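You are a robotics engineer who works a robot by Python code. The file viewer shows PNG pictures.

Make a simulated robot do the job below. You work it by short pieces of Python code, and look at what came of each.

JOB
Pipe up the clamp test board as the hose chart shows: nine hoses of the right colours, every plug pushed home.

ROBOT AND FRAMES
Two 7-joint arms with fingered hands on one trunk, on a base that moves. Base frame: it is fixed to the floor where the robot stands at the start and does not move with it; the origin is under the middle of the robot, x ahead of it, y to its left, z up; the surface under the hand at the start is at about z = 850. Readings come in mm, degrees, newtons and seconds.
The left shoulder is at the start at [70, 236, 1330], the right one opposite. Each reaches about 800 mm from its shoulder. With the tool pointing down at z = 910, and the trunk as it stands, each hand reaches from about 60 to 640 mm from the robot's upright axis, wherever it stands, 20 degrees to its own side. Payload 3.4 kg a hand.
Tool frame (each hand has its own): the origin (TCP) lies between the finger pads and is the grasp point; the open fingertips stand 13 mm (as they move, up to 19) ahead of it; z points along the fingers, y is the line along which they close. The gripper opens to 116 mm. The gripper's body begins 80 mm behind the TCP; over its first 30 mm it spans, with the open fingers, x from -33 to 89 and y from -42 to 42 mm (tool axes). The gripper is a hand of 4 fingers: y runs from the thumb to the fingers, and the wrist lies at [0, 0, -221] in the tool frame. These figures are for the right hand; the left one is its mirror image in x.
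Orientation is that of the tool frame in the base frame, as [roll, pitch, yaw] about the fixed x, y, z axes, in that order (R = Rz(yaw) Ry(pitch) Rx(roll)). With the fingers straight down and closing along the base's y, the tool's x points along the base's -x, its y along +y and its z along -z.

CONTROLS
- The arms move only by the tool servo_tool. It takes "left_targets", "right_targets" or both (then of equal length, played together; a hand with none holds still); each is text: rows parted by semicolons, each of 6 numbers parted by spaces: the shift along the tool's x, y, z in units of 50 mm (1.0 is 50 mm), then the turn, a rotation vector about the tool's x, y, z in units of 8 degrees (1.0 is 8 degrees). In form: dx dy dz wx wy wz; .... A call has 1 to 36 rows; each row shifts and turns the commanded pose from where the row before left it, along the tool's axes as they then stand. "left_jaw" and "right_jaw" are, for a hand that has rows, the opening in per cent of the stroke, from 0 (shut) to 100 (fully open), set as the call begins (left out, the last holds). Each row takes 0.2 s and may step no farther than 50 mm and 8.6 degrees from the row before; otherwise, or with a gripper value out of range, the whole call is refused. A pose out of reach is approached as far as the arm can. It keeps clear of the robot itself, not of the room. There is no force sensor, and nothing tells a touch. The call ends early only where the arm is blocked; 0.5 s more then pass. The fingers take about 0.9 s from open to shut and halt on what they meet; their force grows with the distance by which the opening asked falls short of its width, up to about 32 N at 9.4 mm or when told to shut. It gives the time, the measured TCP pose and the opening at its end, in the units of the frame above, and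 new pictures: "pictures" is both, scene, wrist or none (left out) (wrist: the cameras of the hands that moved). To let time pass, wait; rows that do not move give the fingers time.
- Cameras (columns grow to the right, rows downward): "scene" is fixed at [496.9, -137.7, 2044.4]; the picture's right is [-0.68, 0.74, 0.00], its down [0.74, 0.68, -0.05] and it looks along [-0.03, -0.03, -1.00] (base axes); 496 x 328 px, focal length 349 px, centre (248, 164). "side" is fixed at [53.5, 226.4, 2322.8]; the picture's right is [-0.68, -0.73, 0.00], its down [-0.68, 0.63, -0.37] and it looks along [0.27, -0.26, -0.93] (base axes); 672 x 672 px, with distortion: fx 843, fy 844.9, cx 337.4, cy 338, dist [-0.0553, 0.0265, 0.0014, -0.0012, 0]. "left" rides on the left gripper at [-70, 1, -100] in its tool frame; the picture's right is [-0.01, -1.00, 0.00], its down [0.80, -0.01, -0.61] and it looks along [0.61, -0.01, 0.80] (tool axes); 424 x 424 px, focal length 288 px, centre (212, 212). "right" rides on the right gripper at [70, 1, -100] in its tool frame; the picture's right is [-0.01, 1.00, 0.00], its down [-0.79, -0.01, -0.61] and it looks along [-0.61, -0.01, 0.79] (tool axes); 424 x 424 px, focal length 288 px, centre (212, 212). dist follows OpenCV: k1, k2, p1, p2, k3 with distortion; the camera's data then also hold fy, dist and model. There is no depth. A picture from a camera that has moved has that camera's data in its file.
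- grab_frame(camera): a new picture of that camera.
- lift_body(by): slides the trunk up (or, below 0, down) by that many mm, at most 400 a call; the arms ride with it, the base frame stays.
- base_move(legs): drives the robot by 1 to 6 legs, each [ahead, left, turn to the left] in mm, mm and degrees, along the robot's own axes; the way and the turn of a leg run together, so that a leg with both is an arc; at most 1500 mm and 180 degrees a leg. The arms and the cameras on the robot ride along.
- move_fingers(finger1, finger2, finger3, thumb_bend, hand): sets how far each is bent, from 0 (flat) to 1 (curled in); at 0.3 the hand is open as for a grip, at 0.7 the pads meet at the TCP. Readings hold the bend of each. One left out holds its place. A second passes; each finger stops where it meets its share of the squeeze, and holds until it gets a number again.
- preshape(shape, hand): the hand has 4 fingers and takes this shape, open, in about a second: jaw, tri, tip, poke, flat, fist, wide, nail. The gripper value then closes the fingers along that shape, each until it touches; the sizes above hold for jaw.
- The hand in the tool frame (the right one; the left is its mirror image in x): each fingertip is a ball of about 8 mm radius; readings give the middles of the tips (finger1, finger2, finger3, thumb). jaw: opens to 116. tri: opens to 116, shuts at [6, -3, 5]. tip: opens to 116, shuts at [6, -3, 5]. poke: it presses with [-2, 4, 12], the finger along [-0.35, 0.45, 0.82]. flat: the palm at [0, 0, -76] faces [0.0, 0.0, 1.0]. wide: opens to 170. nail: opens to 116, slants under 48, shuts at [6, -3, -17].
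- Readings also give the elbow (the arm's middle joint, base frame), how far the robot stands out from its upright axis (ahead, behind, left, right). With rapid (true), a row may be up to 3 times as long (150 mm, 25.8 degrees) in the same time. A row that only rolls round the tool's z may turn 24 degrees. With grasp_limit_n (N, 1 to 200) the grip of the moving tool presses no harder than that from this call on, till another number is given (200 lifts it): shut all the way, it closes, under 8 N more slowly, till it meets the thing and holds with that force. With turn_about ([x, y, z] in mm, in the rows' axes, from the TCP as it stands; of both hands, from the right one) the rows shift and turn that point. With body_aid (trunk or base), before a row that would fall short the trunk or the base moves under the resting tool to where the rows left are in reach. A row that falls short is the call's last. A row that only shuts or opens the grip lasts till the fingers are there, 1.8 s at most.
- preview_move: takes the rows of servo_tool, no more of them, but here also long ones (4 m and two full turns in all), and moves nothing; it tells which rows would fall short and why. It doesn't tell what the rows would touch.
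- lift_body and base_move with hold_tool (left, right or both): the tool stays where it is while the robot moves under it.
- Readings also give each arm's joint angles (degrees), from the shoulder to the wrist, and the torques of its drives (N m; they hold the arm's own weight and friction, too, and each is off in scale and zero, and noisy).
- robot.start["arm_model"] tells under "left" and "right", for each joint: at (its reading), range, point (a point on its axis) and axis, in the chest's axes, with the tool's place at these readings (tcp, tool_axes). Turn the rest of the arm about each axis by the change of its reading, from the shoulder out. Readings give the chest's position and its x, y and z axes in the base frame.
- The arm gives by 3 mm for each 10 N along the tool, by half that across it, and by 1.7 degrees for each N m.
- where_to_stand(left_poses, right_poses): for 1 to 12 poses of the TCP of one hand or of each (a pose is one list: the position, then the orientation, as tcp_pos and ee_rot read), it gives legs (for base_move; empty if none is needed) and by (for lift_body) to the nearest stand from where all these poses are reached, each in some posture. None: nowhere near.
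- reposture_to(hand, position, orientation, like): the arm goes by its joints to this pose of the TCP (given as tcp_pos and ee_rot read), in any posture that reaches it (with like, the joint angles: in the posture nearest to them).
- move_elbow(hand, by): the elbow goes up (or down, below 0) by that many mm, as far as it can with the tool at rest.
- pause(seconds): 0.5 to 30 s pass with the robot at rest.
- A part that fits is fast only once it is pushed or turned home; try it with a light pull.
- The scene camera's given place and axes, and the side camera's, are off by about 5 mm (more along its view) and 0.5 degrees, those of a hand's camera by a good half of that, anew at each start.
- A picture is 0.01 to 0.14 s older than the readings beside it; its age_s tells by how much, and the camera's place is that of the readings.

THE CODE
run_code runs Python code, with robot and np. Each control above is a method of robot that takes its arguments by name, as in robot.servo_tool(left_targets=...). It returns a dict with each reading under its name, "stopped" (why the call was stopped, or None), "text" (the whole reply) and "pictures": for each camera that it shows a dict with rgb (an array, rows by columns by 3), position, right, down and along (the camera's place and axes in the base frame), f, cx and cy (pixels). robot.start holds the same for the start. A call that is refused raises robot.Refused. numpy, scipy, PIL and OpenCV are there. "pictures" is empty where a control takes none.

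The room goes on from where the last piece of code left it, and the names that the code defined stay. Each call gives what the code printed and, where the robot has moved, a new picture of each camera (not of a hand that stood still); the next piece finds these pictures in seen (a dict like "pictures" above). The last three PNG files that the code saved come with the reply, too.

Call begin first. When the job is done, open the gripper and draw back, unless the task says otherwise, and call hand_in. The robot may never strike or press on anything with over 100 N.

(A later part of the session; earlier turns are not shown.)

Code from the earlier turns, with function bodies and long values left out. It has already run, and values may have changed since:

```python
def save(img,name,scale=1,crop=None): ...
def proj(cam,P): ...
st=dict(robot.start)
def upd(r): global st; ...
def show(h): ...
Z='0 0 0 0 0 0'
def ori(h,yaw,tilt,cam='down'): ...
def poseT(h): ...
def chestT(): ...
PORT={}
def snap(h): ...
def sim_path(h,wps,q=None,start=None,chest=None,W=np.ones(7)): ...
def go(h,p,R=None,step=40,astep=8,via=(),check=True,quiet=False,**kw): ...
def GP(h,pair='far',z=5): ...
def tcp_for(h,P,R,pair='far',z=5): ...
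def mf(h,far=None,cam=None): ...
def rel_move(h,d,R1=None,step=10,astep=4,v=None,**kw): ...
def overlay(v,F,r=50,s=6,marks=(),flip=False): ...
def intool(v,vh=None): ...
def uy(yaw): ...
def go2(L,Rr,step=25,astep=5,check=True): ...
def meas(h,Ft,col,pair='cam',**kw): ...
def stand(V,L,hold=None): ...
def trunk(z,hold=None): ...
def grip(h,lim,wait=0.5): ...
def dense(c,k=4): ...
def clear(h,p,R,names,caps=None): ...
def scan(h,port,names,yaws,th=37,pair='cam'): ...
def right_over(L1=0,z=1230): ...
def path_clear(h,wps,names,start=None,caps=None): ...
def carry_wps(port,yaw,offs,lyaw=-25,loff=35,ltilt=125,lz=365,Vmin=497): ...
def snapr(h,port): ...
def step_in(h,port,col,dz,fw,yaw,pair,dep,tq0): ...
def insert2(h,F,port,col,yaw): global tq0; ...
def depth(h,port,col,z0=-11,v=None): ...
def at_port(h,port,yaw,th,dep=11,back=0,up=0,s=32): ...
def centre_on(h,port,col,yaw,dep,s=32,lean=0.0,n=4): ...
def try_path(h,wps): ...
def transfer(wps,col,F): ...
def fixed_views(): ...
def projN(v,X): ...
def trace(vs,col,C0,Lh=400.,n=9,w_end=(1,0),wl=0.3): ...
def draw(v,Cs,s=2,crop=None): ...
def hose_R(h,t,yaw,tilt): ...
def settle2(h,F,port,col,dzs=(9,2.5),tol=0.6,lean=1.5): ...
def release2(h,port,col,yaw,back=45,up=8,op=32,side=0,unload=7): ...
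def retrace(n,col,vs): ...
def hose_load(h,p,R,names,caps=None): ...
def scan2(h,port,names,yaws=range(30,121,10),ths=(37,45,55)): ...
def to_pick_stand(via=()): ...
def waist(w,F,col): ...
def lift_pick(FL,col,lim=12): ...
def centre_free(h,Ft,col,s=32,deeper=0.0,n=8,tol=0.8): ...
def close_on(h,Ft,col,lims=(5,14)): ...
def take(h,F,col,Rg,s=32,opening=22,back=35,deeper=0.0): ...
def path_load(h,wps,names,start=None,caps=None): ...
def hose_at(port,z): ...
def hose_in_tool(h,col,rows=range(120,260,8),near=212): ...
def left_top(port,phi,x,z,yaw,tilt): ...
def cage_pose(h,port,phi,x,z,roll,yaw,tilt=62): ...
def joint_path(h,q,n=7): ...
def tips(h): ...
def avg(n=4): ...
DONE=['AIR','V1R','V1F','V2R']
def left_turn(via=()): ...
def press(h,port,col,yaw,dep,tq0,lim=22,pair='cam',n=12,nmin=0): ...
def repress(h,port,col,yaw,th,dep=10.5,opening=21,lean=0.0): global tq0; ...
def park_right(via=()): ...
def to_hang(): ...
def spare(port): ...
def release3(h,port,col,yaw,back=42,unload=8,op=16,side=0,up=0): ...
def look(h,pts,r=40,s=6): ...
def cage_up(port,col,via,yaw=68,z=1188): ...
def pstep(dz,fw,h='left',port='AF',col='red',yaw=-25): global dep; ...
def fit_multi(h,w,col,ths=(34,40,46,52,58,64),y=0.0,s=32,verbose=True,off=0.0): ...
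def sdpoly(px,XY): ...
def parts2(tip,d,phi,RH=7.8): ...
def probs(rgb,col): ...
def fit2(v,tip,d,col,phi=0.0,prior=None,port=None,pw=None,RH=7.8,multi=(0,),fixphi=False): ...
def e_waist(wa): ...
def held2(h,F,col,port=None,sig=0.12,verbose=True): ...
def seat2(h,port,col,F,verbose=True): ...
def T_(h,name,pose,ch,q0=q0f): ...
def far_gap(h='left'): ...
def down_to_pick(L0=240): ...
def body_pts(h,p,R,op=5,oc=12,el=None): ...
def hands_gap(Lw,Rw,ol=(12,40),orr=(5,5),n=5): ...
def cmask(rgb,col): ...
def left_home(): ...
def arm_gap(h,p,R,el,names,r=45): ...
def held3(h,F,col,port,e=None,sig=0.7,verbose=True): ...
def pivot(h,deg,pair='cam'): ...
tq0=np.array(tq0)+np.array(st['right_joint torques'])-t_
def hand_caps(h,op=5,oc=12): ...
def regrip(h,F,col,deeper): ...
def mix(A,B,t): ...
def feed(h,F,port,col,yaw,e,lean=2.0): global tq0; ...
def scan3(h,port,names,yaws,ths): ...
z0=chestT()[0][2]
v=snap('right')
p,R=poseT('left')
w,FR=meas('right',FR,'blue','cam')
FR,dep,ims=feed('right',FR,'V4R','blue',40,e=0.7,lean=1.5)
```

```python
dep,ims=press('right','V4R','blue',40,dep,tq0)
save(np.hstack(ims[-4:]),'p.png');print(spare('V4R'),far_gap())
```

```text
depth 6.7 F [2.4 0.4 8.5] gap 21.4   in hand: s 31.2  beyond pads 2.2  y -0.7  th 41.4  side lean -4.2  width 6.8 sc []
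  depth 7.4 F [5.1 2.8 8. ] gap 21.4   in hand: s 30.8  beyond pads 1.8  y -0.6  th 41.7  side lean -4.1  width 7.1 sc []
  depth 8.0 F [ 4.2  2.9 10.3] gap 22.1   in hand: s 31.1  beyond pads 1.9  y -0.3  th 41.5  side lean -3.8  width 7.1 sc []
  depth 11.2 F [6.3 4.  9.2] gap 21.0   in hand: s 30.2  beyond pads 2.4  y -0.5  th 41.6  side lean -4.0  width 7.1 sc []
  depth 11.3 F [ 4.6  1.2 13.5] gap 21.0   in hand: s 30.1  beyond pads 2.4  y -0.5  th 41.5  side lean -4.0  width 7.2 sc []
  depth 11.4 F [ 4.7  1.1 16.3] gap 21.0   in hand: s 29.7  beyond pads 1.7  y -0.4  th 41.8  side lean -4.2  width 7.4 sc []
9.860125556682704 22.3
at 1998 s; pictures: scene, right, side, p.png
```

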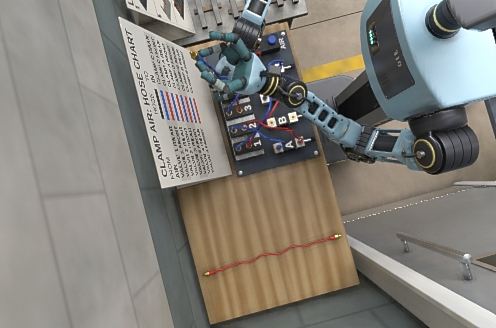

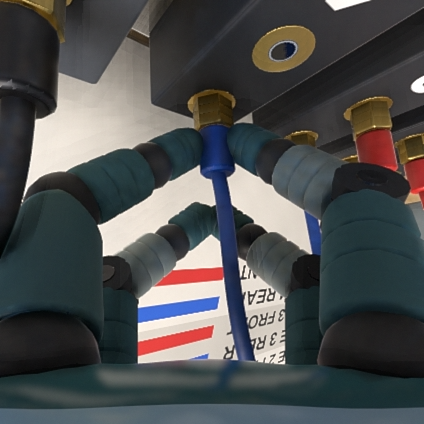

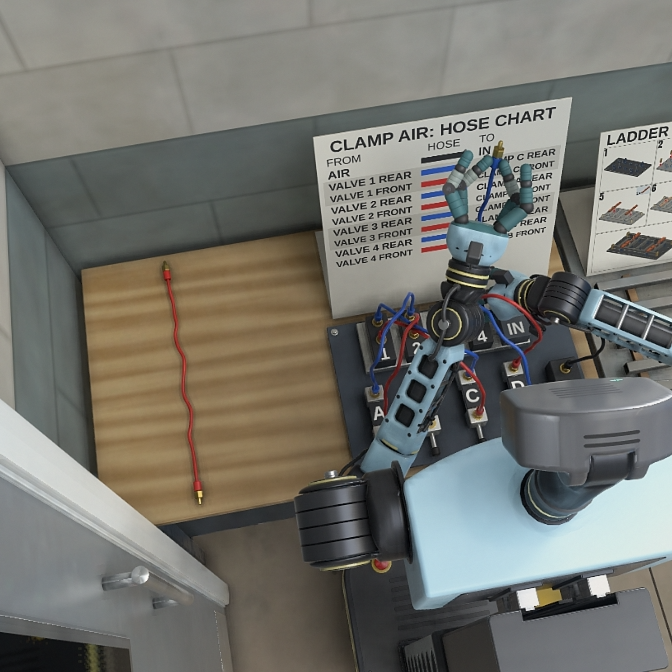

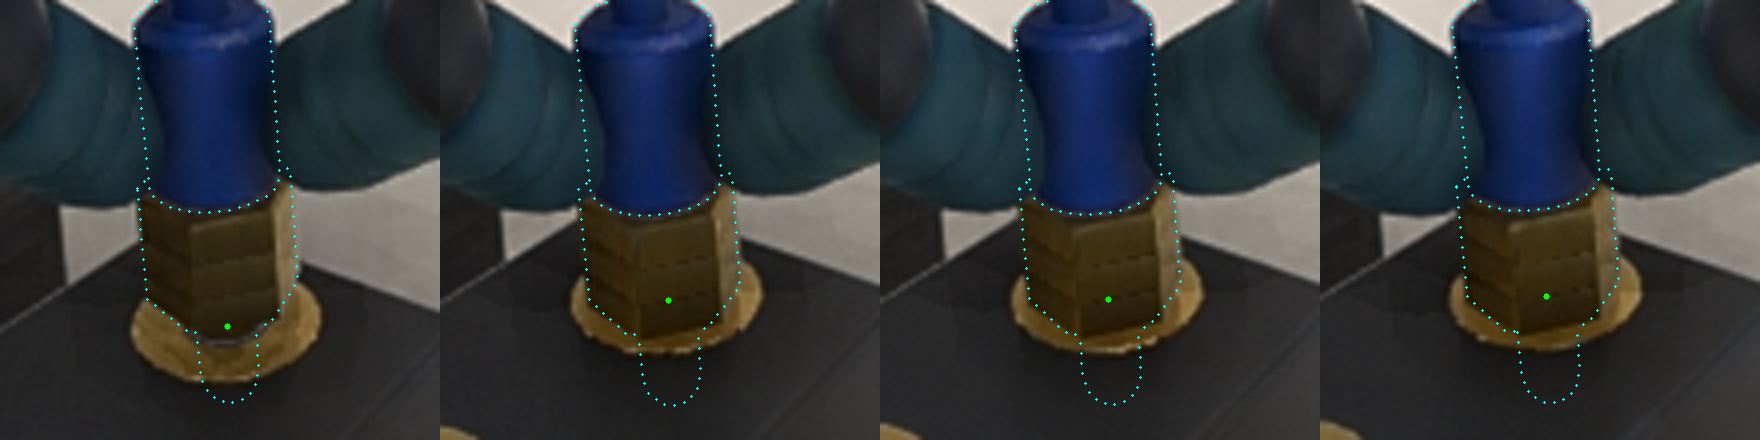

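```python
dep,o,f,im=step_in('right','V4R','blue',2.0,0,40,'cam',dep,tq0)
p,R=poseT('right');p=p+[0,0,9];caps=hand_caps('right',12,15)
for back,up in ((14,0),(25,20),(14,40),(30,60)):
    wps=[(p-back*uy(40)+[0,0,up],R),(p-30*uy(40)+[0,0,120],R),(p-40*uy(40)+[0,0,220],R)]
    print(back,up,path_load('right',wps,DONE,start=(p,R),caps=caps))
```

```text
depth 11.1 F [ 9.1  3.1 19.1] gap 21.0   in hand: s 28.2  beyond pads 1.7  y -0.0  th 41.6  side lean -4.0  width 7.5 sc []
14 0 ['F 2.3 AIR cap5 z963 | gap -24 chart 42', 'F 0.9 AIR cap5 z979 | gap -21 chart 51', 'F 0.1 V3F cap2 z1092 | gap -7 chart 106']
25 20 ['F 0.9 AIR cap5 z979 | gap -21 chart 45', 'F 0.5 AIR cap5 z995 | gap -20 chart 66', 'F 0.1 V3F cap2 z1092 | gap -7 chart 106']
14 40 ['F 0.4 AIR cap5 z1005 | gap -17 chart 43', 'F 0.2 AIR cap14 z1053 | gap -10 chart 66', 'F 0.1 V3F cap2 z1092 | gap -7 chart 106']
30 60 ['F 0.5 AIR cap5 z1005 | gap -18 chart 44', 'F 0.1 V3F cap2 z1093 | gap -8 chart 83', 'F 0.1 V3F cap2 z1092 | gap -7 chart 106']
at 1999 s; pictures: scene, side
```

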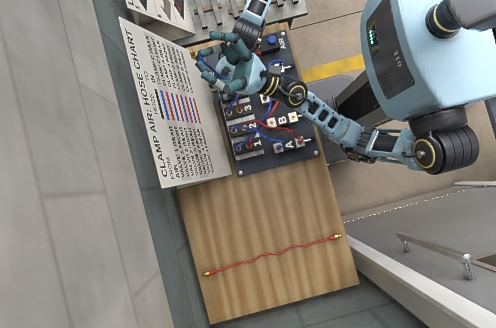

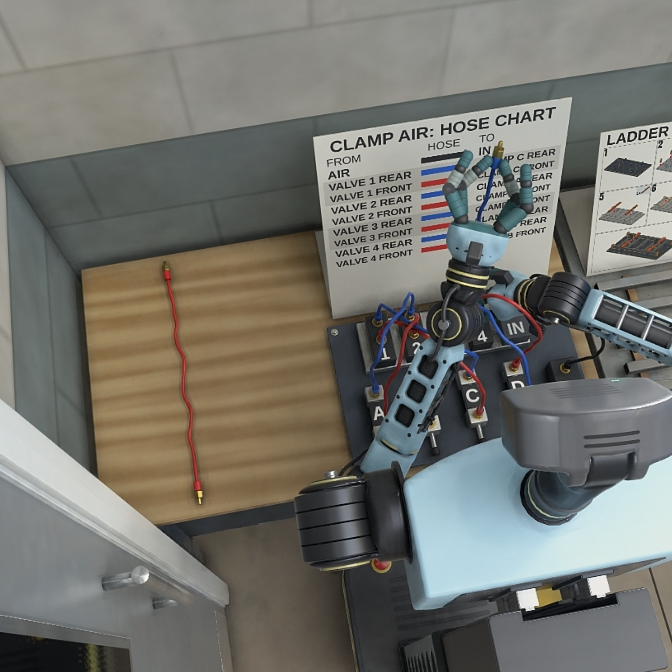

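```python
rel_move('right',[0,0,9],step=3)
upd(robot.servo_tool(right_targets=Z,right_jaw=16,grasp_limit_n=200));print(st['right_fingertips'])
p,R=poseT('right');go('right',p-12*uy(40)+[0,0,22],None,via=[(p-7*uy(40)+[0,0,5],None)],step=6);show('right')
ims=look('right',[('V4R','blue'),('V3R','blue'),('V3F','red')],r=35,s=6)
save(np.hstack(ims),'p.png');print(spare('V4R'),far_gap())
```

```text
[[19.0, 17.7, 5.0], [-19.2, 17.1, 4.9], [-19.0, -16.4, 4.5], [18.3, -18.4, 4.7]]
right T [ 499.  -132.5  963.3] x [-0.6, -0.46, -0.65] z [0.47, 0.45, -0.75] w 18.2 q [31.5, 48.2, -58.7, 113.2, -138.5, 48.3, 109.1] elb [ 198.9 -466.7 1156.1]
V4R 11.4
  (no ring)
V3R 10.7
V3F 10.7
10.343460957828256 22.3
at 2003 s; pictures: scene, right, side, p.png
```

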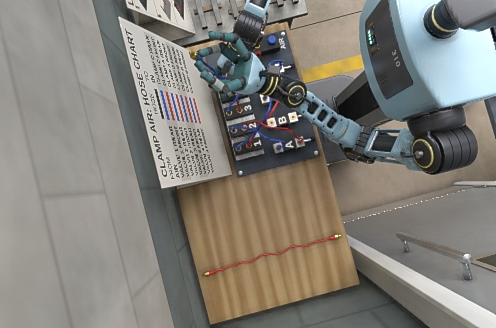

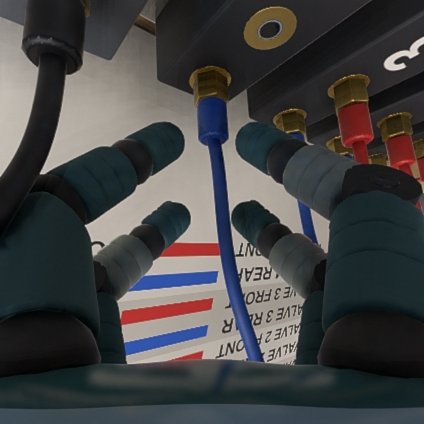

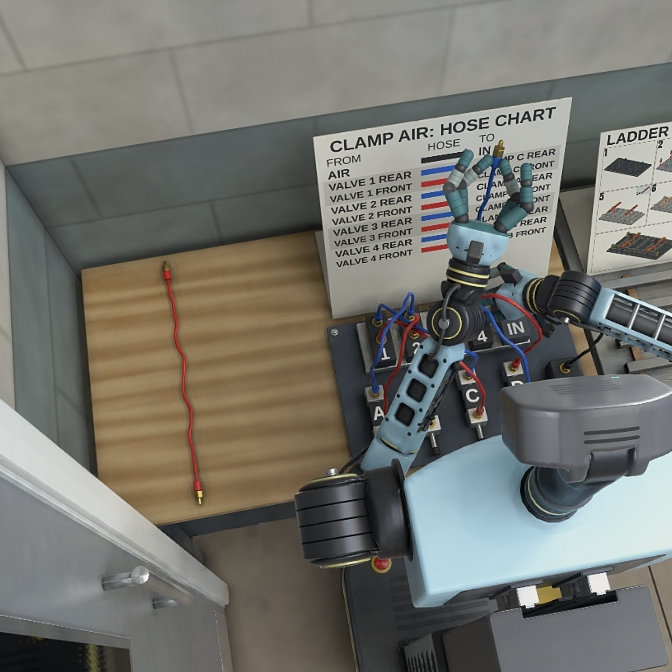

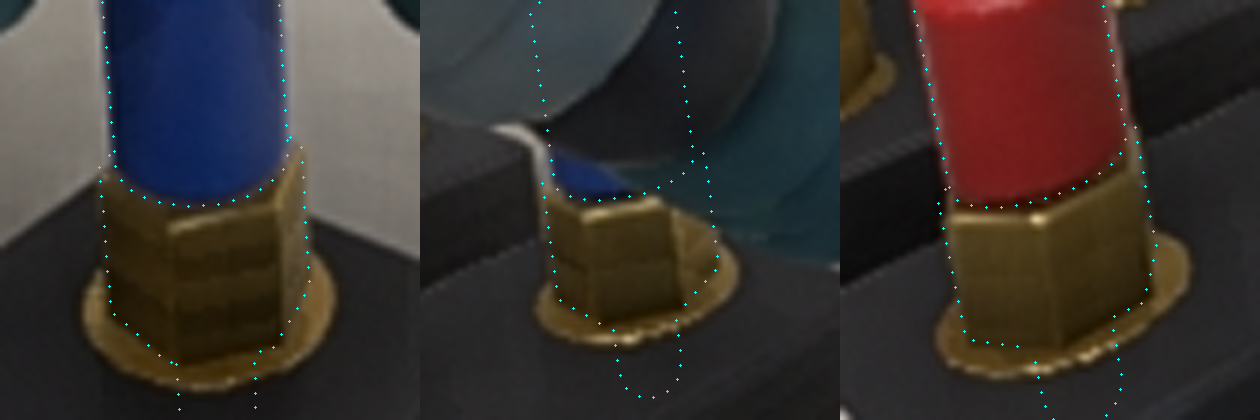

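```python
p,R=poseT('right');q0=PORT['V4R']
via=[(p-4*uy(40)+[0,0,40],R),(p-10*uy(40)+[0,0,110],R),(p-25*uy(40)+[0,0,185],R)]
Hp=hose_at('V4R',1188);Rc=ori('right',50,68);wps=via+[(Hp-58*Rc[:,2],Rc)];print(Hp)
print(path_load('right',wps,DONE,caps=hand_caps('right',12,15)))
Lp=poseT('left');print(hands_gap([Lp]*4,wps,orr=(12,15)))
o=sim_path('right',wps);print([np.round(q).astype(int).tolist() for q,e,_ in o][::4],np.round(o[-1][1]))
```

```text
[ 516.6 -113.5 1188. ]
['F 0.4 AIR cap5 z1009 | gap -17 chart 55', 'F 0.1 V3F cap2 z1090 | gap -8 chart 73', 'F 0.1 V3F cap2 z1092 | gap -3 chart 103', 'F 0.0  cap0 z0 | gap 50 chart 140']
[120, 90, 51, 47]
[[33, 49, -58, 115, -136, 51, 109], [39, 53, -53, 123, -129, 60, 111], [45, 55, -48, 128, -120, 67, 113], [44, 61, -42, 133, -115, 60, 110], [34, 71, -36, 135, -109, 37, 100]] [ 147. -536. 1253.]
at 2003 s; pictures: none, as the robot has not moved
```

```python
c=cage_up('V4R','blue',via,50,z=1188);print(spare('V4R'),far_gap())
```

```text
F 0.4 AIR cap5 z1005 | gap -17 chart 52
F 0.1 V3F cap2 z1090 | gap -10 chart 69
F 0.1 V3F cap2 z1092 | gap -4 chart 100
F 0.0  cap0 z0 | gap 48 chart 136
  jaw 50 57.0 [0.5, 0.5, 0.5, 0.5] [[18.8, 36.5, 5.1], [-18.4, 36.5, 4.1], [-19.1, -37.1, 5.0], [19.8, -36.5, 5.8]]
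[-10.1  38.7  64.1]
[-5.2 -1.8 53. ]
[  4.2   0.4 -31.1]
right T [ 511.   -63.9 1174.2] x [-0.24, -0.28, -0.93] z [0.6, 0.71, -0.37] w 57.6 q [37.2, 47.5, -46.7, 127.8, -134.1, 42.1, 107.1] elb [ 217.  -464.5 1171.7]
10.381214950694243 22.3
at 2011 s; pictures: scene, right, side
```

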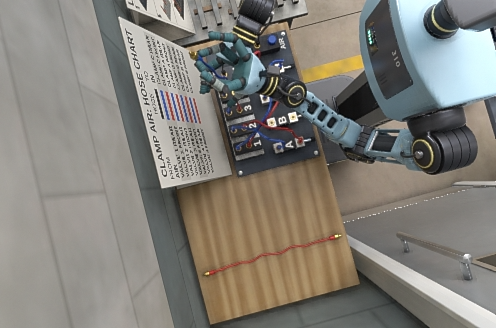

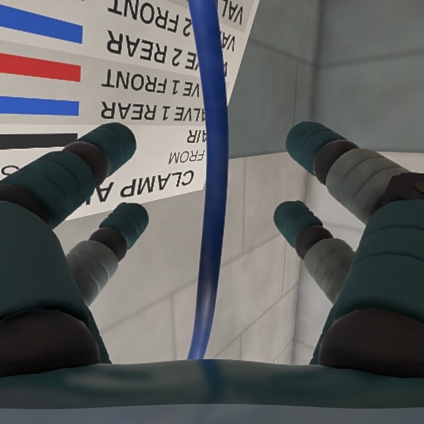

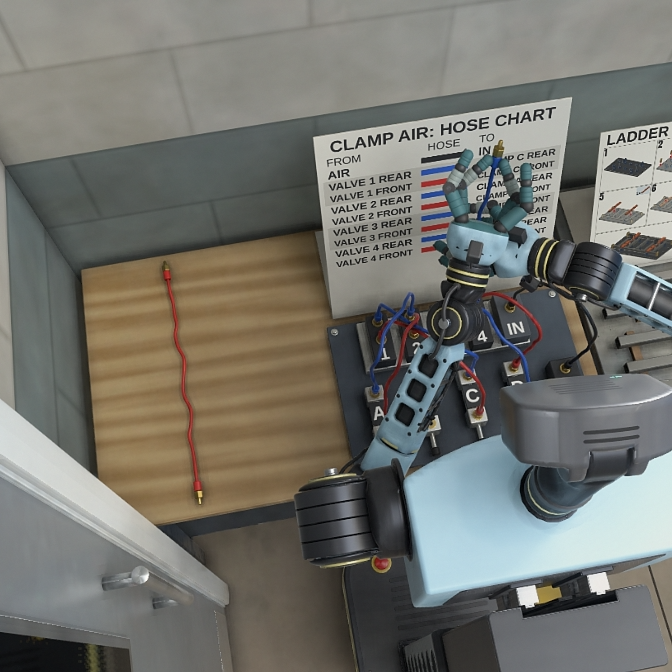

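```python
grip('right',10,0)
c,Rc=chestT();print(c)
def rel_sim(h,ds):
    p,R=poseT(h);o=sim_path(h,[(p-np.array(d),R) for d in ds]);return [np.round(q).astype(int).tolist() for q,e,_ in o][1::3],np.round(o[-1][1]+ds[-1])
for ds in ([(-125,-68,0),(-125,-68,80)],[(-150,-80,0),(-150,-80,80)]):
    for h in ('left','right'): print(h,rel_sim(h,ds))
```

```text
grip 10 [0.71, 0.72, 0.71, 0.7] [[18.5, 6.0, 4.6], [-19.5, 3.8, 4.3], [-19.2, -7.2, 4.3], [18.8, -4.1, 5.3]]
[  14.3  -41.3 1320. ]
left ([[13, -8, -33, 113, -76, -8, 161], [17, -9, -26, 106, -76, -2, 164], [21, -13, -17, 99, -76, 7, 163], [19, -21, -8, 93, -71, 19, 152], [16, -23, -3, 88, -64, 27, 140]], array([  53.,   18., 1166.]))
right ([[42, 42, -49, 119, -132, 42, 104], [47, 34, -52, 108, -130, 41, 99], [53, 26, -54, 95, -127, 40, 94], [52, 23, -56, 89, -126, 35, 90], [48, 23, -58, 85, -125, 29, 86]], array([ 158., -431., 1237.]))
left ([[13, -8, -33, 113, -76, -8, 161], [17, -9, -26, 106, -76, -2, 164], [21, -13, -17, 99, -76, 7, 163], [27, -16, -9, 90, -73, 14, 160], [23, -22, -1, 86, -68, 24, 147]], array([  50.,    8., 1176.]))
right ([[42, 42, -49, 120, -132, 42, 104], [47, 34, -51, 108, -130, 41, 99], [52, 27, -54, 96, -127, 40, 94], [58, 19, -55, 82, -122, 37, 87], [54, 19, -57, 79, -121, 32, 83]], array([ 148., -420., 1246.]))
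at 2014 s; pictures: scene, right, side
```

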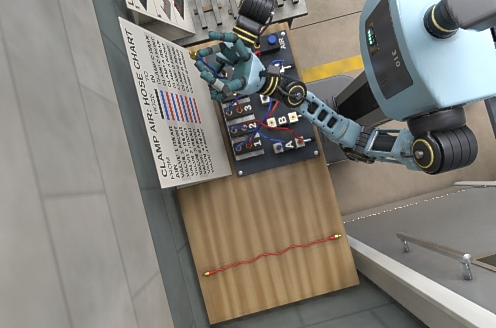

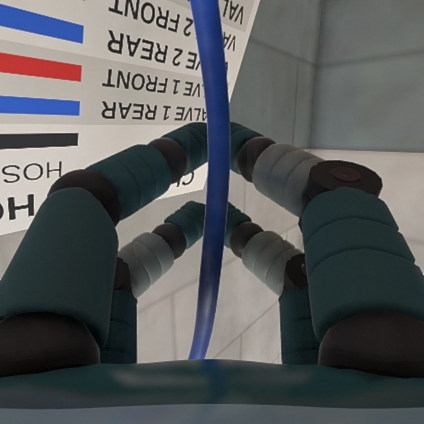

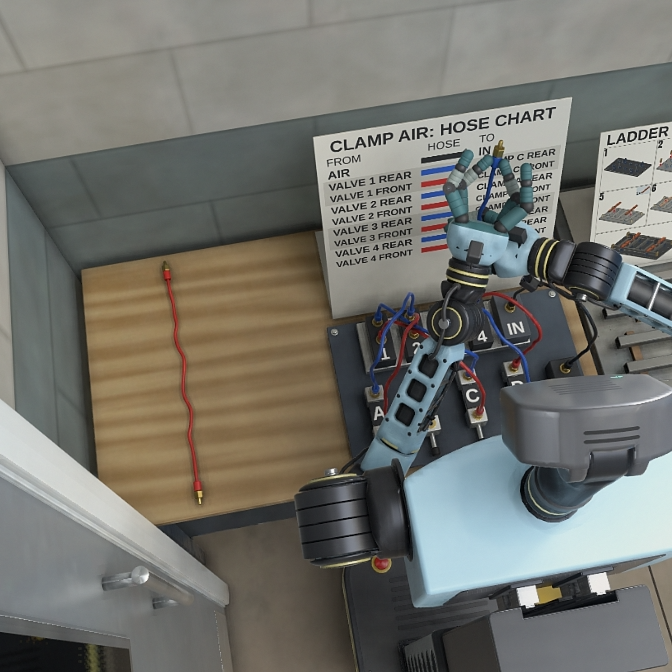

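```python
p,R=poseT('left');P=p+R@GP('left','far',4);print(P)
for yaw,tilt in ((-25,112),(-15,112),(-10,115),(-5,112)):
    R1=ori('left',yaw,tilt,'up');p1=tcp_for('left',P+[-12,12,-6],R1,'far',4)
    wps=[(p1,R1),(p1+[125,68,0],R1)]+[(a+[125,68,0],b) for a,b in (left_top('V4R',140,75,368,yaw,tilt),left_top('V4R',140,165,292,yaw,106))]
    o=sim_path('left',wps);print(yaw,tilt,[np.round(q).astype(int).tolist() for q,e,_ in o][1::4],np.round(o[-1][1]-[125,68,0]),hands_gap([(p1,R1)],[poseT('right')]))
```

```text
[ 527.2 -102.9 1337.8]
-25 112 [[18, 3, -44, 123, -48, -30, 139], [25, 9, -40, 122, -33, -33, 136], [30, 13, -35, 113, -27, -27, 139], [28, 16, -33, 115, -26, -25, 139], [16, 20, -32, 127, -29, -26, 139], [1, 27, -27, 136, -31, -23, 142]] [ -46.  251. 1075.] [16]
-15 112 [[13, -4, -43, 120, -61, -28, 142], [17, -4, -42, 121, -51, -38, 132], [24, 0, -35, 114, -43, -33, 134], [26, 3, -31, 111, -39, -29, 135], [15, 6, -33, 124, -43, -31, 134], [2, 13, -31, 133, -44, -30, 136]] [ -62.  197. 1055.] [14]
-10 115 [[10, -8, -43, 119, -70, -25, 146], [12, -11, -41, 117, -66, -33, 137], [19, -8, -33, 111, -58, -28, 138], [22, -5, -29, 108, -54, -25, 139], [10, -2, -32, 121, -58, -27, 138], [-1, 6, -32, 132, -54, -29, 137]] [ -70.  168. 1050.] [13]
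-5 112 [[10, -9, -43, 118, -71, -25, 146], [10, -16, -45, 117, -72, -39, 134], [16, -14, -36, 112, -63, -34, 133], [24, -12, -28, 104, -56, -29, 134], [12, -8, -32, 117, -59, -31, 133], [0, -2, -34, 128, -60, -31, 134], [-13, 4, -32, 137, -63, -28, 139]] [ -82.  133. 1048.] [13]
at 2014 s; pictures: none, as the robot has not moved
```

```python
print('now',hands_gap([poseT('left')],[poseT('right')]))
pr,Rr=poseT('right');print('cage centre',pr-20*Rr[:,2],'port',PORT['V4R'])
for phi,hd in ((140,50),(146,56),(134,50)):
  for ly in (-25,-35,-45):
    Lw=[left_top('V4R',phi,75,368,ly,116),left_top('V4R',phi,165,292,ly,106)]
    Rw=[cage_pose('right','V4R',phi,25,230,8,hd,66),cage_pose('right','V4R',phi,66,218,38,hd,60)]
    print(phi,hd,ly,hands_gap(Lw,Rw),path_load('right',Rw,DONE,caps=hand_caps('right',5,5)),np.round(Lw[1][0]))
```

```text
now [11]
cage centre [ 499.2  -78.4 1181.7] port [ 499.1 -129.4  910.7]
140 50 -25 [19, 51] ['F 0.0  cap0 z0 | gap 37 chart 127', 'F 0.0  cap0 z0 | gap 41 chart 143'] [ 364.  -20. 1250.]
140 50 -35 [20, 53] ['F 0.0  cap0 z0 | gap 37 chart 127', 'F 0.0  cap0 z0 | gap 41 chart 143'] [ 365.  -18. 1250.]
140 50 -45 [22, 54] ['F 0.0  cap0 z0 | gap 37 chart 127', 'F 0.0  cap0 z0 | gap 41 chart 143'] [ 366.  -17. 1250.]
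146 56 -25 [20, 52] ['F 0.0  cap0 z0 | gap 37 chart 128', 'F 0.0  cap0 z0 | gap 37 chart 145'] [ 354.  -33. 1250.]
146 56 -35 [21, 54] ['F 0.0  cap0 z0 | gap 37 chart 128', 'F 0.0  cap0 z0 | gap 37 chart 145'] [ 355.  -32. 1250.]
146 56 -45 [22, 55] ['F 0.0  cap0 z0 | gap 37 chart 128', 'F 0.0  cap0 z0 | gap 37 chart 145'] [ 356.  -31. 1250.]
134 50 -25 [20, 54] ['F 0.0  cap0 z0 | gap 37 chart 127', 'F 0.0  cap0 z0 | gap 43 chart 141'] [ 376.   -7. 1250.]
134 50 -35 [21, 57] ['F 0.0  cap0 z0 | gap 37 chart 127', 'F 0.0  cap0 z0 | gap 43 chart 141'] [ 377.   -6. 1250.]
134 50 -45 [22, 59] ['F 0.0  cap0 z0 | gap 37 chart 127', 'F 0.0  cap0 z0 | gap 43 chart 141'] [ 378.   -4. 1250.]
at 2014 s; pictures: none, as the robot has not moved
```

```python
pl,Rl=poseT('left');pr,Rr=poseT('right')
R1=ori('left',-22,116,'up');p1=tcp_for('left',P+[-30,18,-4],R1,'far',4)
Rw=[(pr+[-6,-4,-16],Rr)];Lw=[(p1,R1)]
print(hands_gap(Lw,Rw,n=6),path_load('right',Rw,DONE,caps=hand_caps('right',5,5)))
for t in (0.25,0.5,0.75,1):
    pass
o=sim_path('left',[(p1,R1),(p1+[125,68,0],R1)]);print([np.round(q).astype(int).tolist() for q,e,_ in o][1::2])
go2(Lw,Rw,step=8,astep=2.5);show('left');show('right');print(spare('V4R'),far_gap(),hands_gap([poseT('left')],[poseT('right')]))
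```

```text
[17] ['F 0.0  cap0 z0 | gap 21 chart 124']
[[13, 2, -45, 128, -51, -33, 136], [16, 4, -41, 126, -47, -31, 137], [19, 6, -38, 122, -43, -28, 139], [22, 8, -35, 118, -40, -26, 140], [25, 9, -32, 114, -37, -22, 142]]
left T [ 486.6  -81.6 1349.2] x [0.41, -0.16, -0.9] z [0.83, -0.34, 0.44] w 64.6 q [12.8, 2.4, -46.2, 128.9, -52.0, -33.7, 136.3] elb [ 165.6  186.5 1060.3]
right T [ 504.3  -68.8 1158.8] x [-0.24, -0.28, -0.93] z [0.6, 0.71, -0.37] w 0.0 q [34.1, 48.9, -46.7, 128.3, -135.7, 39.8, 106.8] elb [ 204.  -469.8 1166.1]
14.934196024627113 22.3 [48]
at 2016 s; pictures: scene, right, left, side
```

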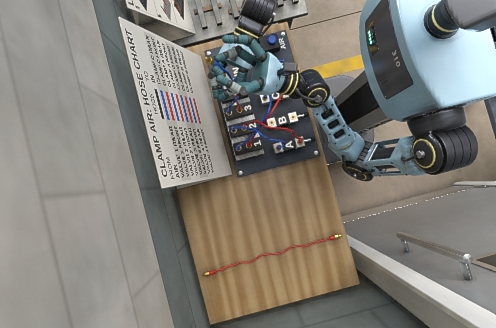

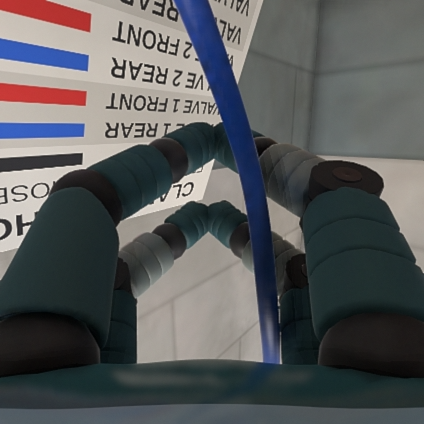

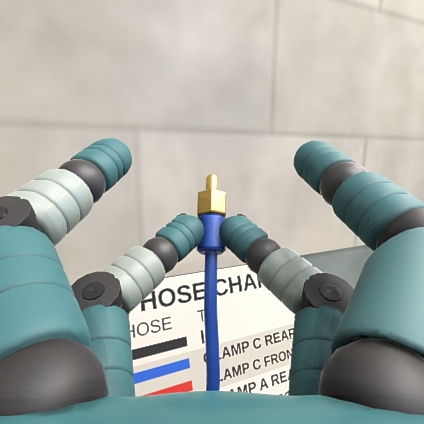

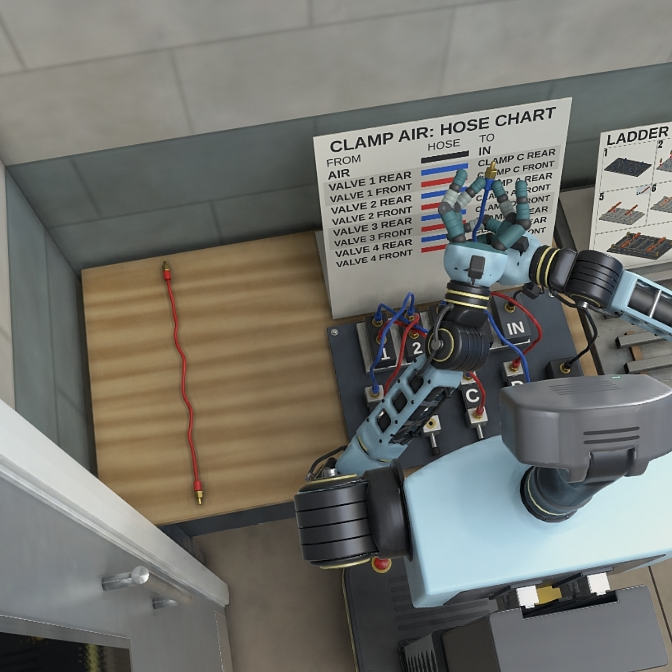

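```python
stand(-150,-120,'both');show('left');show('right');print(spare('V4R'),far_gap(),hands_gap([poseT('left')],[poseT('right')]))
phi,hd=140,50
Lw=[left_top('V4R',phi,85,362,-25,114),left_top('V4R',phi,165,292,-25,106)]
Rw=[cage_pose('right','V4R',phi,28,228,10,hd,66),cage_pose('right','V4R',phi,66,220,38,hd,60)]
for l,r in zip(Lw,Rw): print(l[0],r[0])
print(hands_gap(Lw,Rw),path_load('right',Rw,DONE,caps=hand_caps('right',5,5)))
for h,W in (('left',Lw),('right',Rw)):
    o=sim_path(h,W);print([np.round(q).astype(int).tolist() for q,e,_ in o][1::3],np.round(o[-1][1]))
```

```text
stand [-147.6 -118.7 1320. ]
left T [ 484.9  -80.8 1348.9] x [0.41, -0.16, -0.9] z [0.83, -0.34, 0.44] w 64.6 q [31.1, 9.6, -28.9, 103.8, -34.8, -16.5, 143.4] elb [  79.   145.5 1102.9]
right T [ 503.9  -67.3 1158.2] x [-0.24, -0.28, -0.93] z [0.6, 0.71, -0.37] w 0.0 q [57.0, 19.6, -56.1, 80.7, -120.3, 35.0, 85.0] elb [ 143.9 -425.1 1191. ]
14.85336676588571 21.6 [48]
[ 423.7  -70.  1318.4] [ 488.2  -98.8 1161.4]
[ 364.5  -19.5 1249.9] [ 458.6  -75.  1151.7]
[50, 52] ['F 0.0  cap0 z0 | gap 27 chart 130', 'F 0.0  cap0 z0 | gap 42 chart 145']
[[26, 14, -30, 111, -33, -18, 144], [17, 20, -29, 121, -31, -19, 144], [8, 27, -26, 128, -30, -19, 145]] [ -50.  249. 1080.]
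[[58, 27, -57, 87, -117, 37, 76], [60, 27, -61, 89, -119, 39, 70], [62, 27, -64, 91, -122, 41, 64]] [ 149. -458. 1215.]
at 2020 s; pictures: scene, side
```

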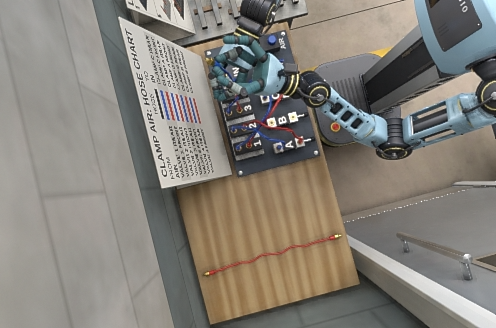

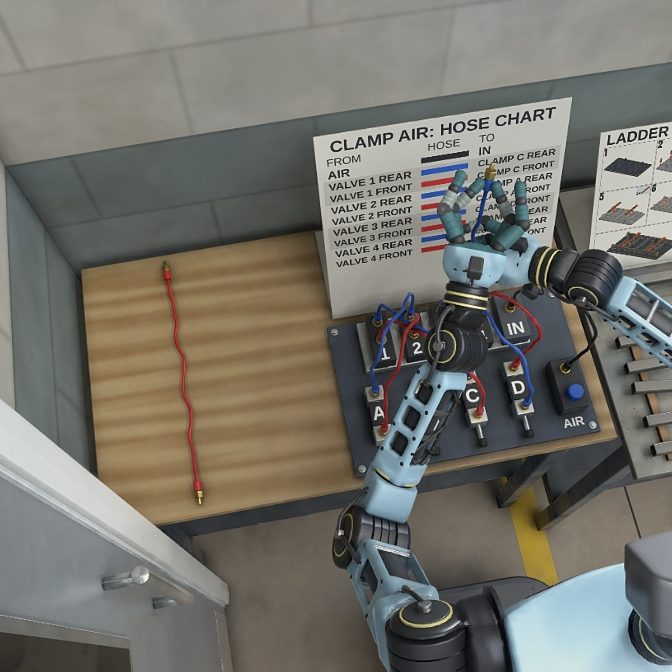

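```python
go2(Lw[:1],Rw[:1],step=9,astep=3);print(far_gap());v1=snap('right');l1=snap('left')
go2(Lw[1:],Rw[1:],step=10,astep=3);show('left');show('right');print(far_gap())
save(np.hstack([v1['rgb'],l1['rgb']]),'p.png',1.5)
```

```text
21.6
left T [ 363.7  -19.  1251.1] x [0.25, -0.11, -0.96] z [0.87, -0.41, 0.28] w 64.6 q [-0.2, 30.9, -22.6, 132.9, -28.9, -18.1, 144.4] elb [ -53.2  248.4 1078.8]
right T [ 460.3  -75.7 1151.5] x [0.21, -0.7, -0.68] z [0.56, 0.66, -0.5] w 0.0 q [62.5, 26.9, -64.6, 92.1, -123.2, 42.1, 61.9] elb [ 143.4 -460.4 1211.5]
21.6
at 2026 s; pictures: scene, right, left, side, p.png
```

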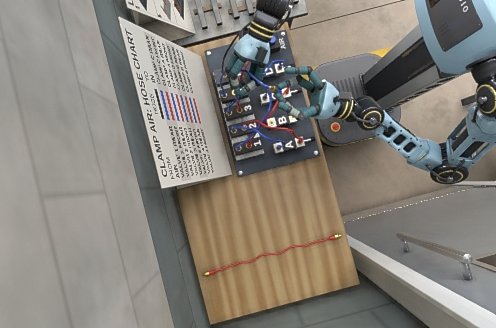

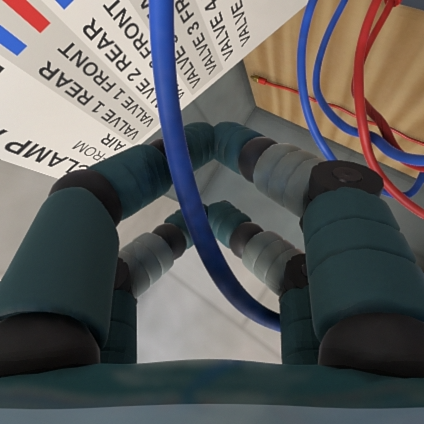

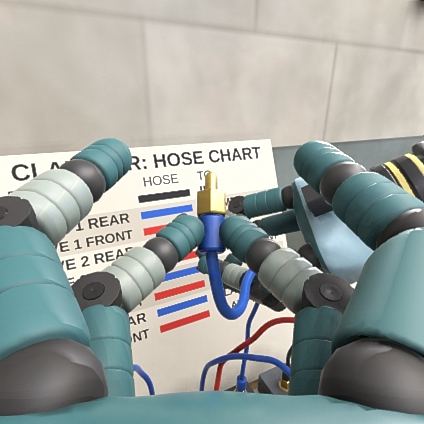

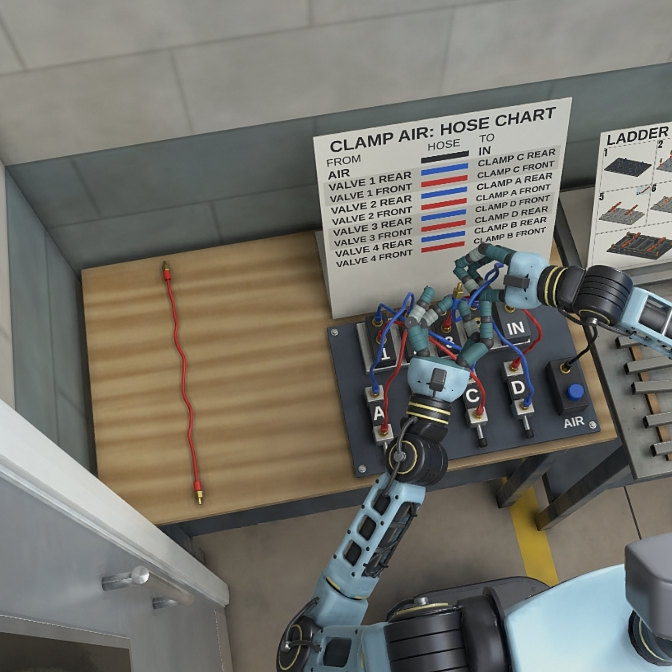

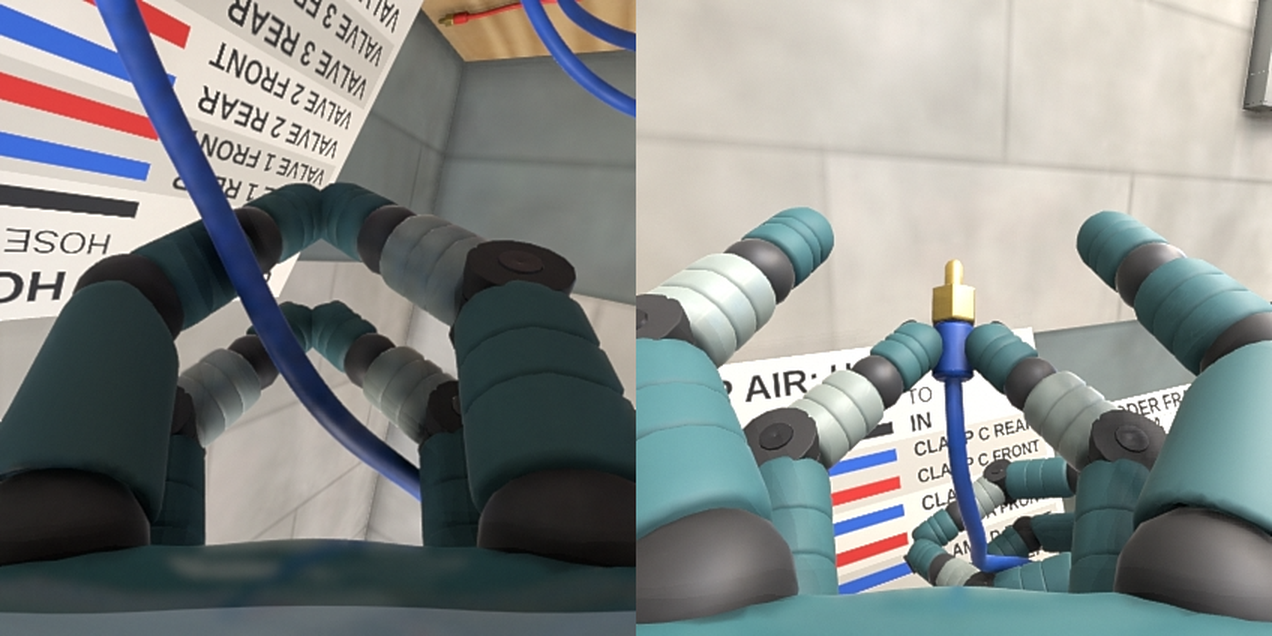

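```python
for (cx,cz,roll,tilt,lx,lz) in ((125,205,55,56,215,272),(135,200,60,52,222,268),(145,196,72,47,230,262)):
    Lw=[left_top('V4R',phi,lx,lz,-28,100)];Rw=[cage_pose('right','V4R',phi,cx,cz,roll,hd,tilt)]
    print(Lw[0][0],Rw[0][0],hands_gap(Lw,Rw),path_load('right',Rw,DONE,caps=hand_caps('right',5,5)),path_load('left',Lw,DONE,caps=hand_caps('left',12,40)))
    for h,W in (('left',Lw),('right',Rw)):
        o=sim_path(h,W);print('  ',[np.round(q).astype(int).tolist() for q,e,_ in o][1::3],np.round(o[-1][1]))
```

```text
[ 328.    12.2 1230.7] [ 412.9  -37.6 1135.6] [41] ['F 0.0  cap0 z0 | gap 45 chart 164'] ['F 0.0  cap0 z0 | gap 99 chart 284']
   [[-6, 40, -18, 138, -24, -18, 147]] [ -91.  304. 1116.]
   [[64, 26, -68, 94, -127, 44, 59]] [ 152. -444. 1217.]
[ 322.7   16.7 1226.7] [ 404.8  -31.8 1129.6] [35] ['F 0.0  cap0 z0 | gap 43 chart 163'] ['F 0.0  cap0 z0 | gap 99 chart 285']
   [[-8, 40, -17, 138, -24, -17, 147]] [-102.  304. 1117.]
   [[64, 25, -68, 94, -125, 45, 58], [67, 23, -73, 97, -129, 51, 54]] [ 159. -436. 1226.]
[ 316.5   21.8 1220.7] [ 396.5  -26.1 1124.4] [31] ['F 0.0  cap0 z0 | gap 36 chart 163'] ['F 0.0  cap0 z0 | gap 99 chart 285']
   [[-7, 38, -18, 137, -26, -17, 147]] [-115.  302. 1117.]
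   [[65, 26, -67, 92, -123, 44, 57], [68, 24, -71, 94, -124, 48, 51], [71, 22, -75, 95, -125, 53, 45]] [ 167. -426. 1242.]
at 2026 s; pictures: none, as the robot has not moved
```

```python
Lw=[left_top('V4R',phi,222,266,-24,100)];Rw=[cage_pose('right','V4R',phi,136,198,60,hd,52)]
go2(Lw,Rw,step=8,astep=2.5);show('left');show('right');print(far_gap())
```

```text
left T [ 321.2   15.8 1224.9] x [0.15, -0.07, -0.99] z [0.9, -0.4, 0.17] w 64.6 q [-15.4, 39.8, -13.8, 142.9, -27.3, -20.4, 147.6] elb [-108.6  289.1 1106.2]
right T [ 403.8  -31.  1128.8] x [0.47, -0.79, -0.4] z [0.5, 0.61, -0.61] w 0.0 q [67.9, 23.2, -74.1, 98.0, -129.4, 50.3, 55.4] elb [ 158.3 -439.3 1227. ]
21.6
at 2029 s; pictures: scene, right, left, side
```

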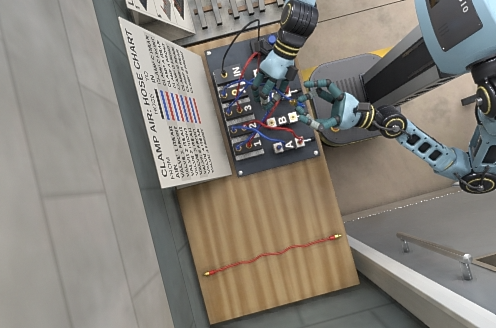

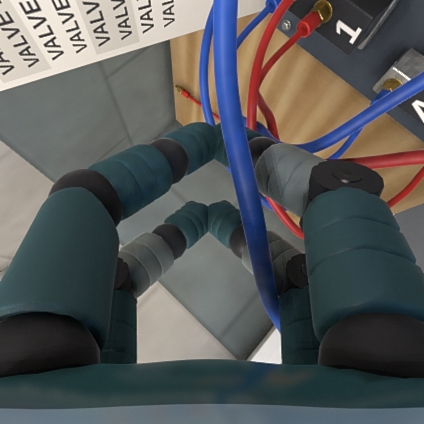

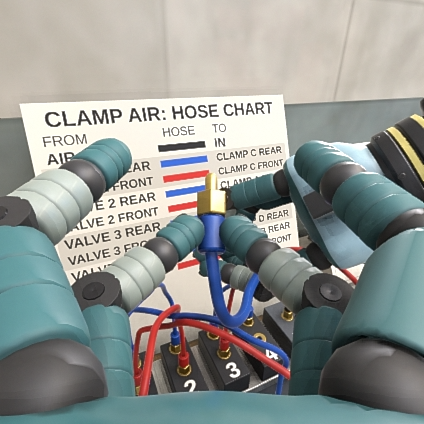

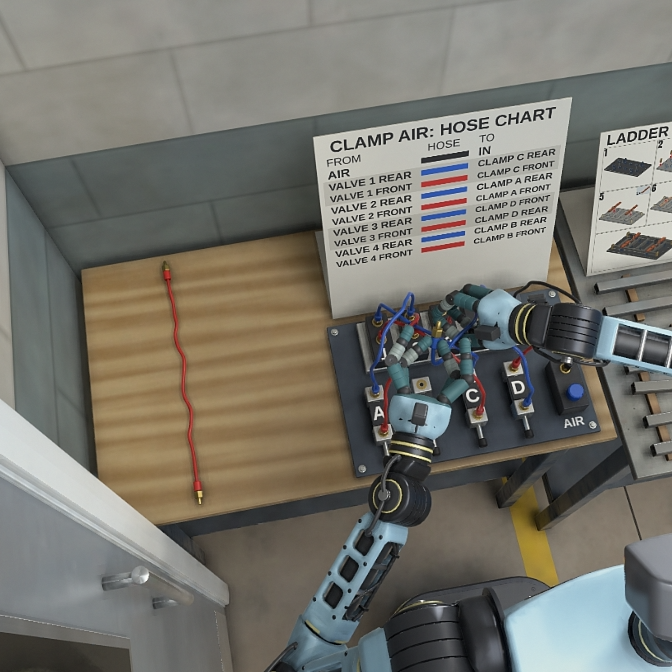

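```python
mf('left',far=0.52);upd(robot.pause(seconds=2))
a,b=fixed_views();save(a['rgb'],'p.png',4,crop=(340,260,600,480))
```

```text
fingers [0.48, 0.52, 0.52, 0.48] [[-19.2, 39.7, 3.6], [18.7, 35.0, 3.9], [19.2, -33.9, 4.2], [-18.4, -39.9, 5.1]]
at 2032 s; pictures: scene, side, p.png
```

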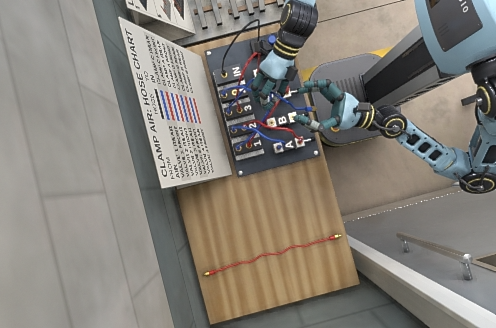

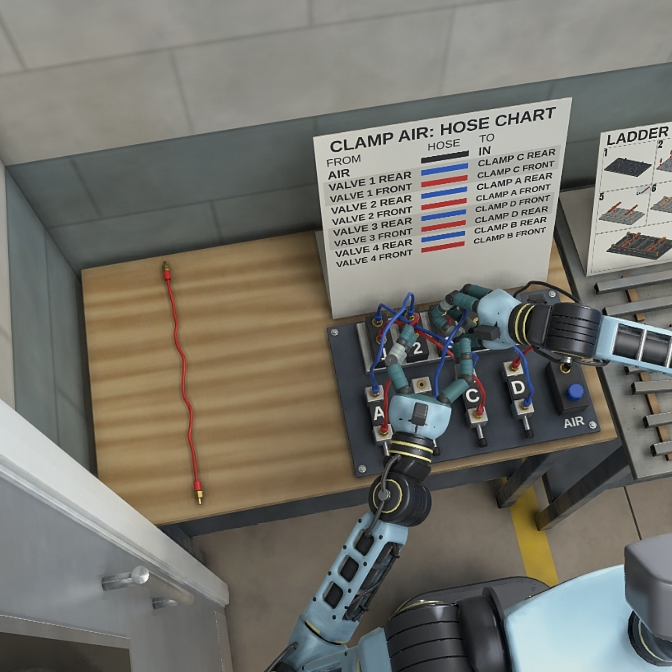

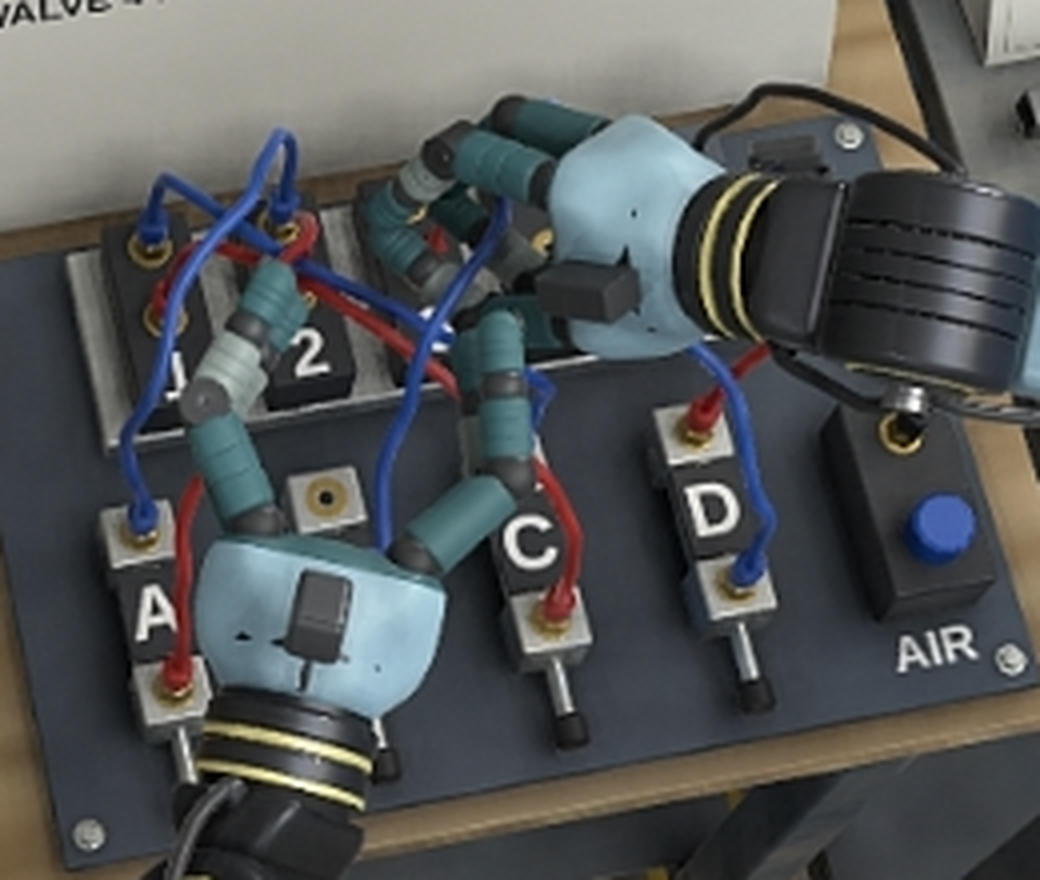

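```python
wps=[([350,70,1250],ori('left',-12,95,'up')),([420,150,1230],ori('left',0,85,'up')),([470,185,1175],ori('left',0,70,'up'))]
print(hands_gap(wps,[poseT('right')]*3,ol=(35,40)),path_load('left',wps,DONE,caps=hand_caps('left',35,40)))
o=sim_path('left',wps);print([np.round(e).astype(int).tolist() for q,e,_ in o][1::2],np.round(o[-1][0]))
```

```text
[24, 72, 117] ['F 0.0  cap0 z0 | gap 99 chart 291', 'F 0.0  cap0 z0 | gap 99 chart 228', 'F 0.0  cap0 z0 | gap 99 chart 167']
[[-90, 301, 1112], [-73, 310, 1120], [-61, 316, 1127], [-48, 320, 1133], [-34, 322, 1138], [-21, 326, 1147], [-8, 330, 1158], [8, 331, 1166]] [ 21.  53. -20. 116.  17. -52. 133.]
at 2032 s; pictures: none, as the robot has not moved
```

```python
wps[0]=([338,72,1252],ori('left',-14,97,'up'))
go('left',*wps[-1],via=wps[:-1],step=18,astep=5,left_jaw=38,grasp_limit_n=200);show('left')
a,b=fixed_views();save(a['rgb'],'p.png',4,crop=(340,260,600,480));print(st['right_fingertips'])
p,R=poseT('right');o=sim_path('right',[(p-[0,0,90],R)]);print([np.round(q).astype(int).tolist() for q,e,_ in o])
```

```text
Traceback (most recent call last):
  File "code342", line 2, in <module>
    go('left',*wps[-1],via=wps[:-1],step=18,astep=5,left_jaw=38,grasp_limit_n=200);show('left')
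    ~~^^^^^^^^^^^^^^^^^^^^^^^^^^^^^^^^^^^^^^^^^^^^^^^^^^^^^^^^^^^^^^^^^^^^^^^^^^^^
  File "code20", line 11, in go
    if 'would fall short' in t: raise RuntimeError(t.split('\n')[0])
                                ^^^^^^^^^^^^^^^^^^^^^^^^^^^^^^^^^^^^
RuntimeError: left hand would fall short: row 2, 3 (row 2: joint 4 at its end (1 is at the shoulder); short by 6.0 mm and 1.0 degrees; another posture of the arm reaches the last pose; with body_aid the robot looks for a place from which the rows are in reach)
at 2034 s; pictures: scene, side
```

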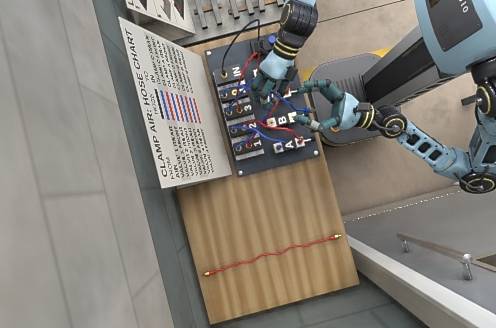

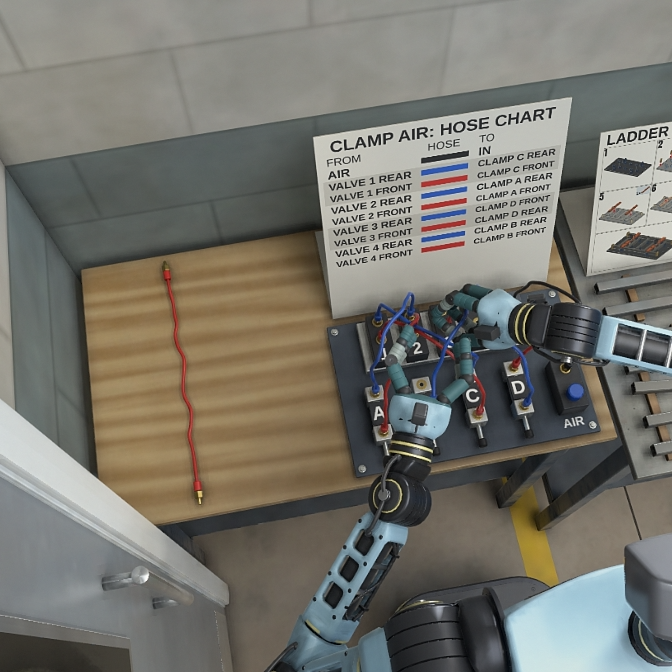

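```python
wps[0]=([352,70,1238],ori('left',-20,99,'up'))
print(hands_gap(wps,[poseT('right')]*3,ol=(35,40)))
go('left',*wps[-1],via=wps[:-1],step=18,astep=5,left_jaw=38,grasp_limit_n=200);show('left')
a,b=fixed_views();save(a['rgb'],'p.png',4,crop=(340,260,600,480));print(st['right_fingertips'])
p,R=poseT('right');o=sim_path('right',[(p-[0,0,90],R)]);print([np.round(q).astype(int).tolist() for q,e,_ in o])
```

```text
[24, 76, 117]
left T [ 471.3  186.7 1174.4] x [-0.34, -0.0, -0.94] z [0.94, -0.0, -0.34] w 43.5 q [19.5, 53.5, -18.9, 116.5, 16.7, -50.8, 134.0] elb [   4.9  330.7 1169.4]
[[19.8, 7.3, 4.9], [-19.5, 3.8, 4.3], [-19.2, -7.2, 4.3], [18.8, -4.1, 5.3]]
[[66, 23, -75, 97, -130, 48, 55], [65, 23, -76, 96, -132, 47, 55], [63, 23, -77, 95, -133, 45, 55], [62, 23, -77, 94, -135, 43, 55], [61, 23, -78, 93, -136, 42, 55], [59, 22, -79, 91, -137, 40, 54]]
at 2039 s; pictures: scene, left, side, p.png
```

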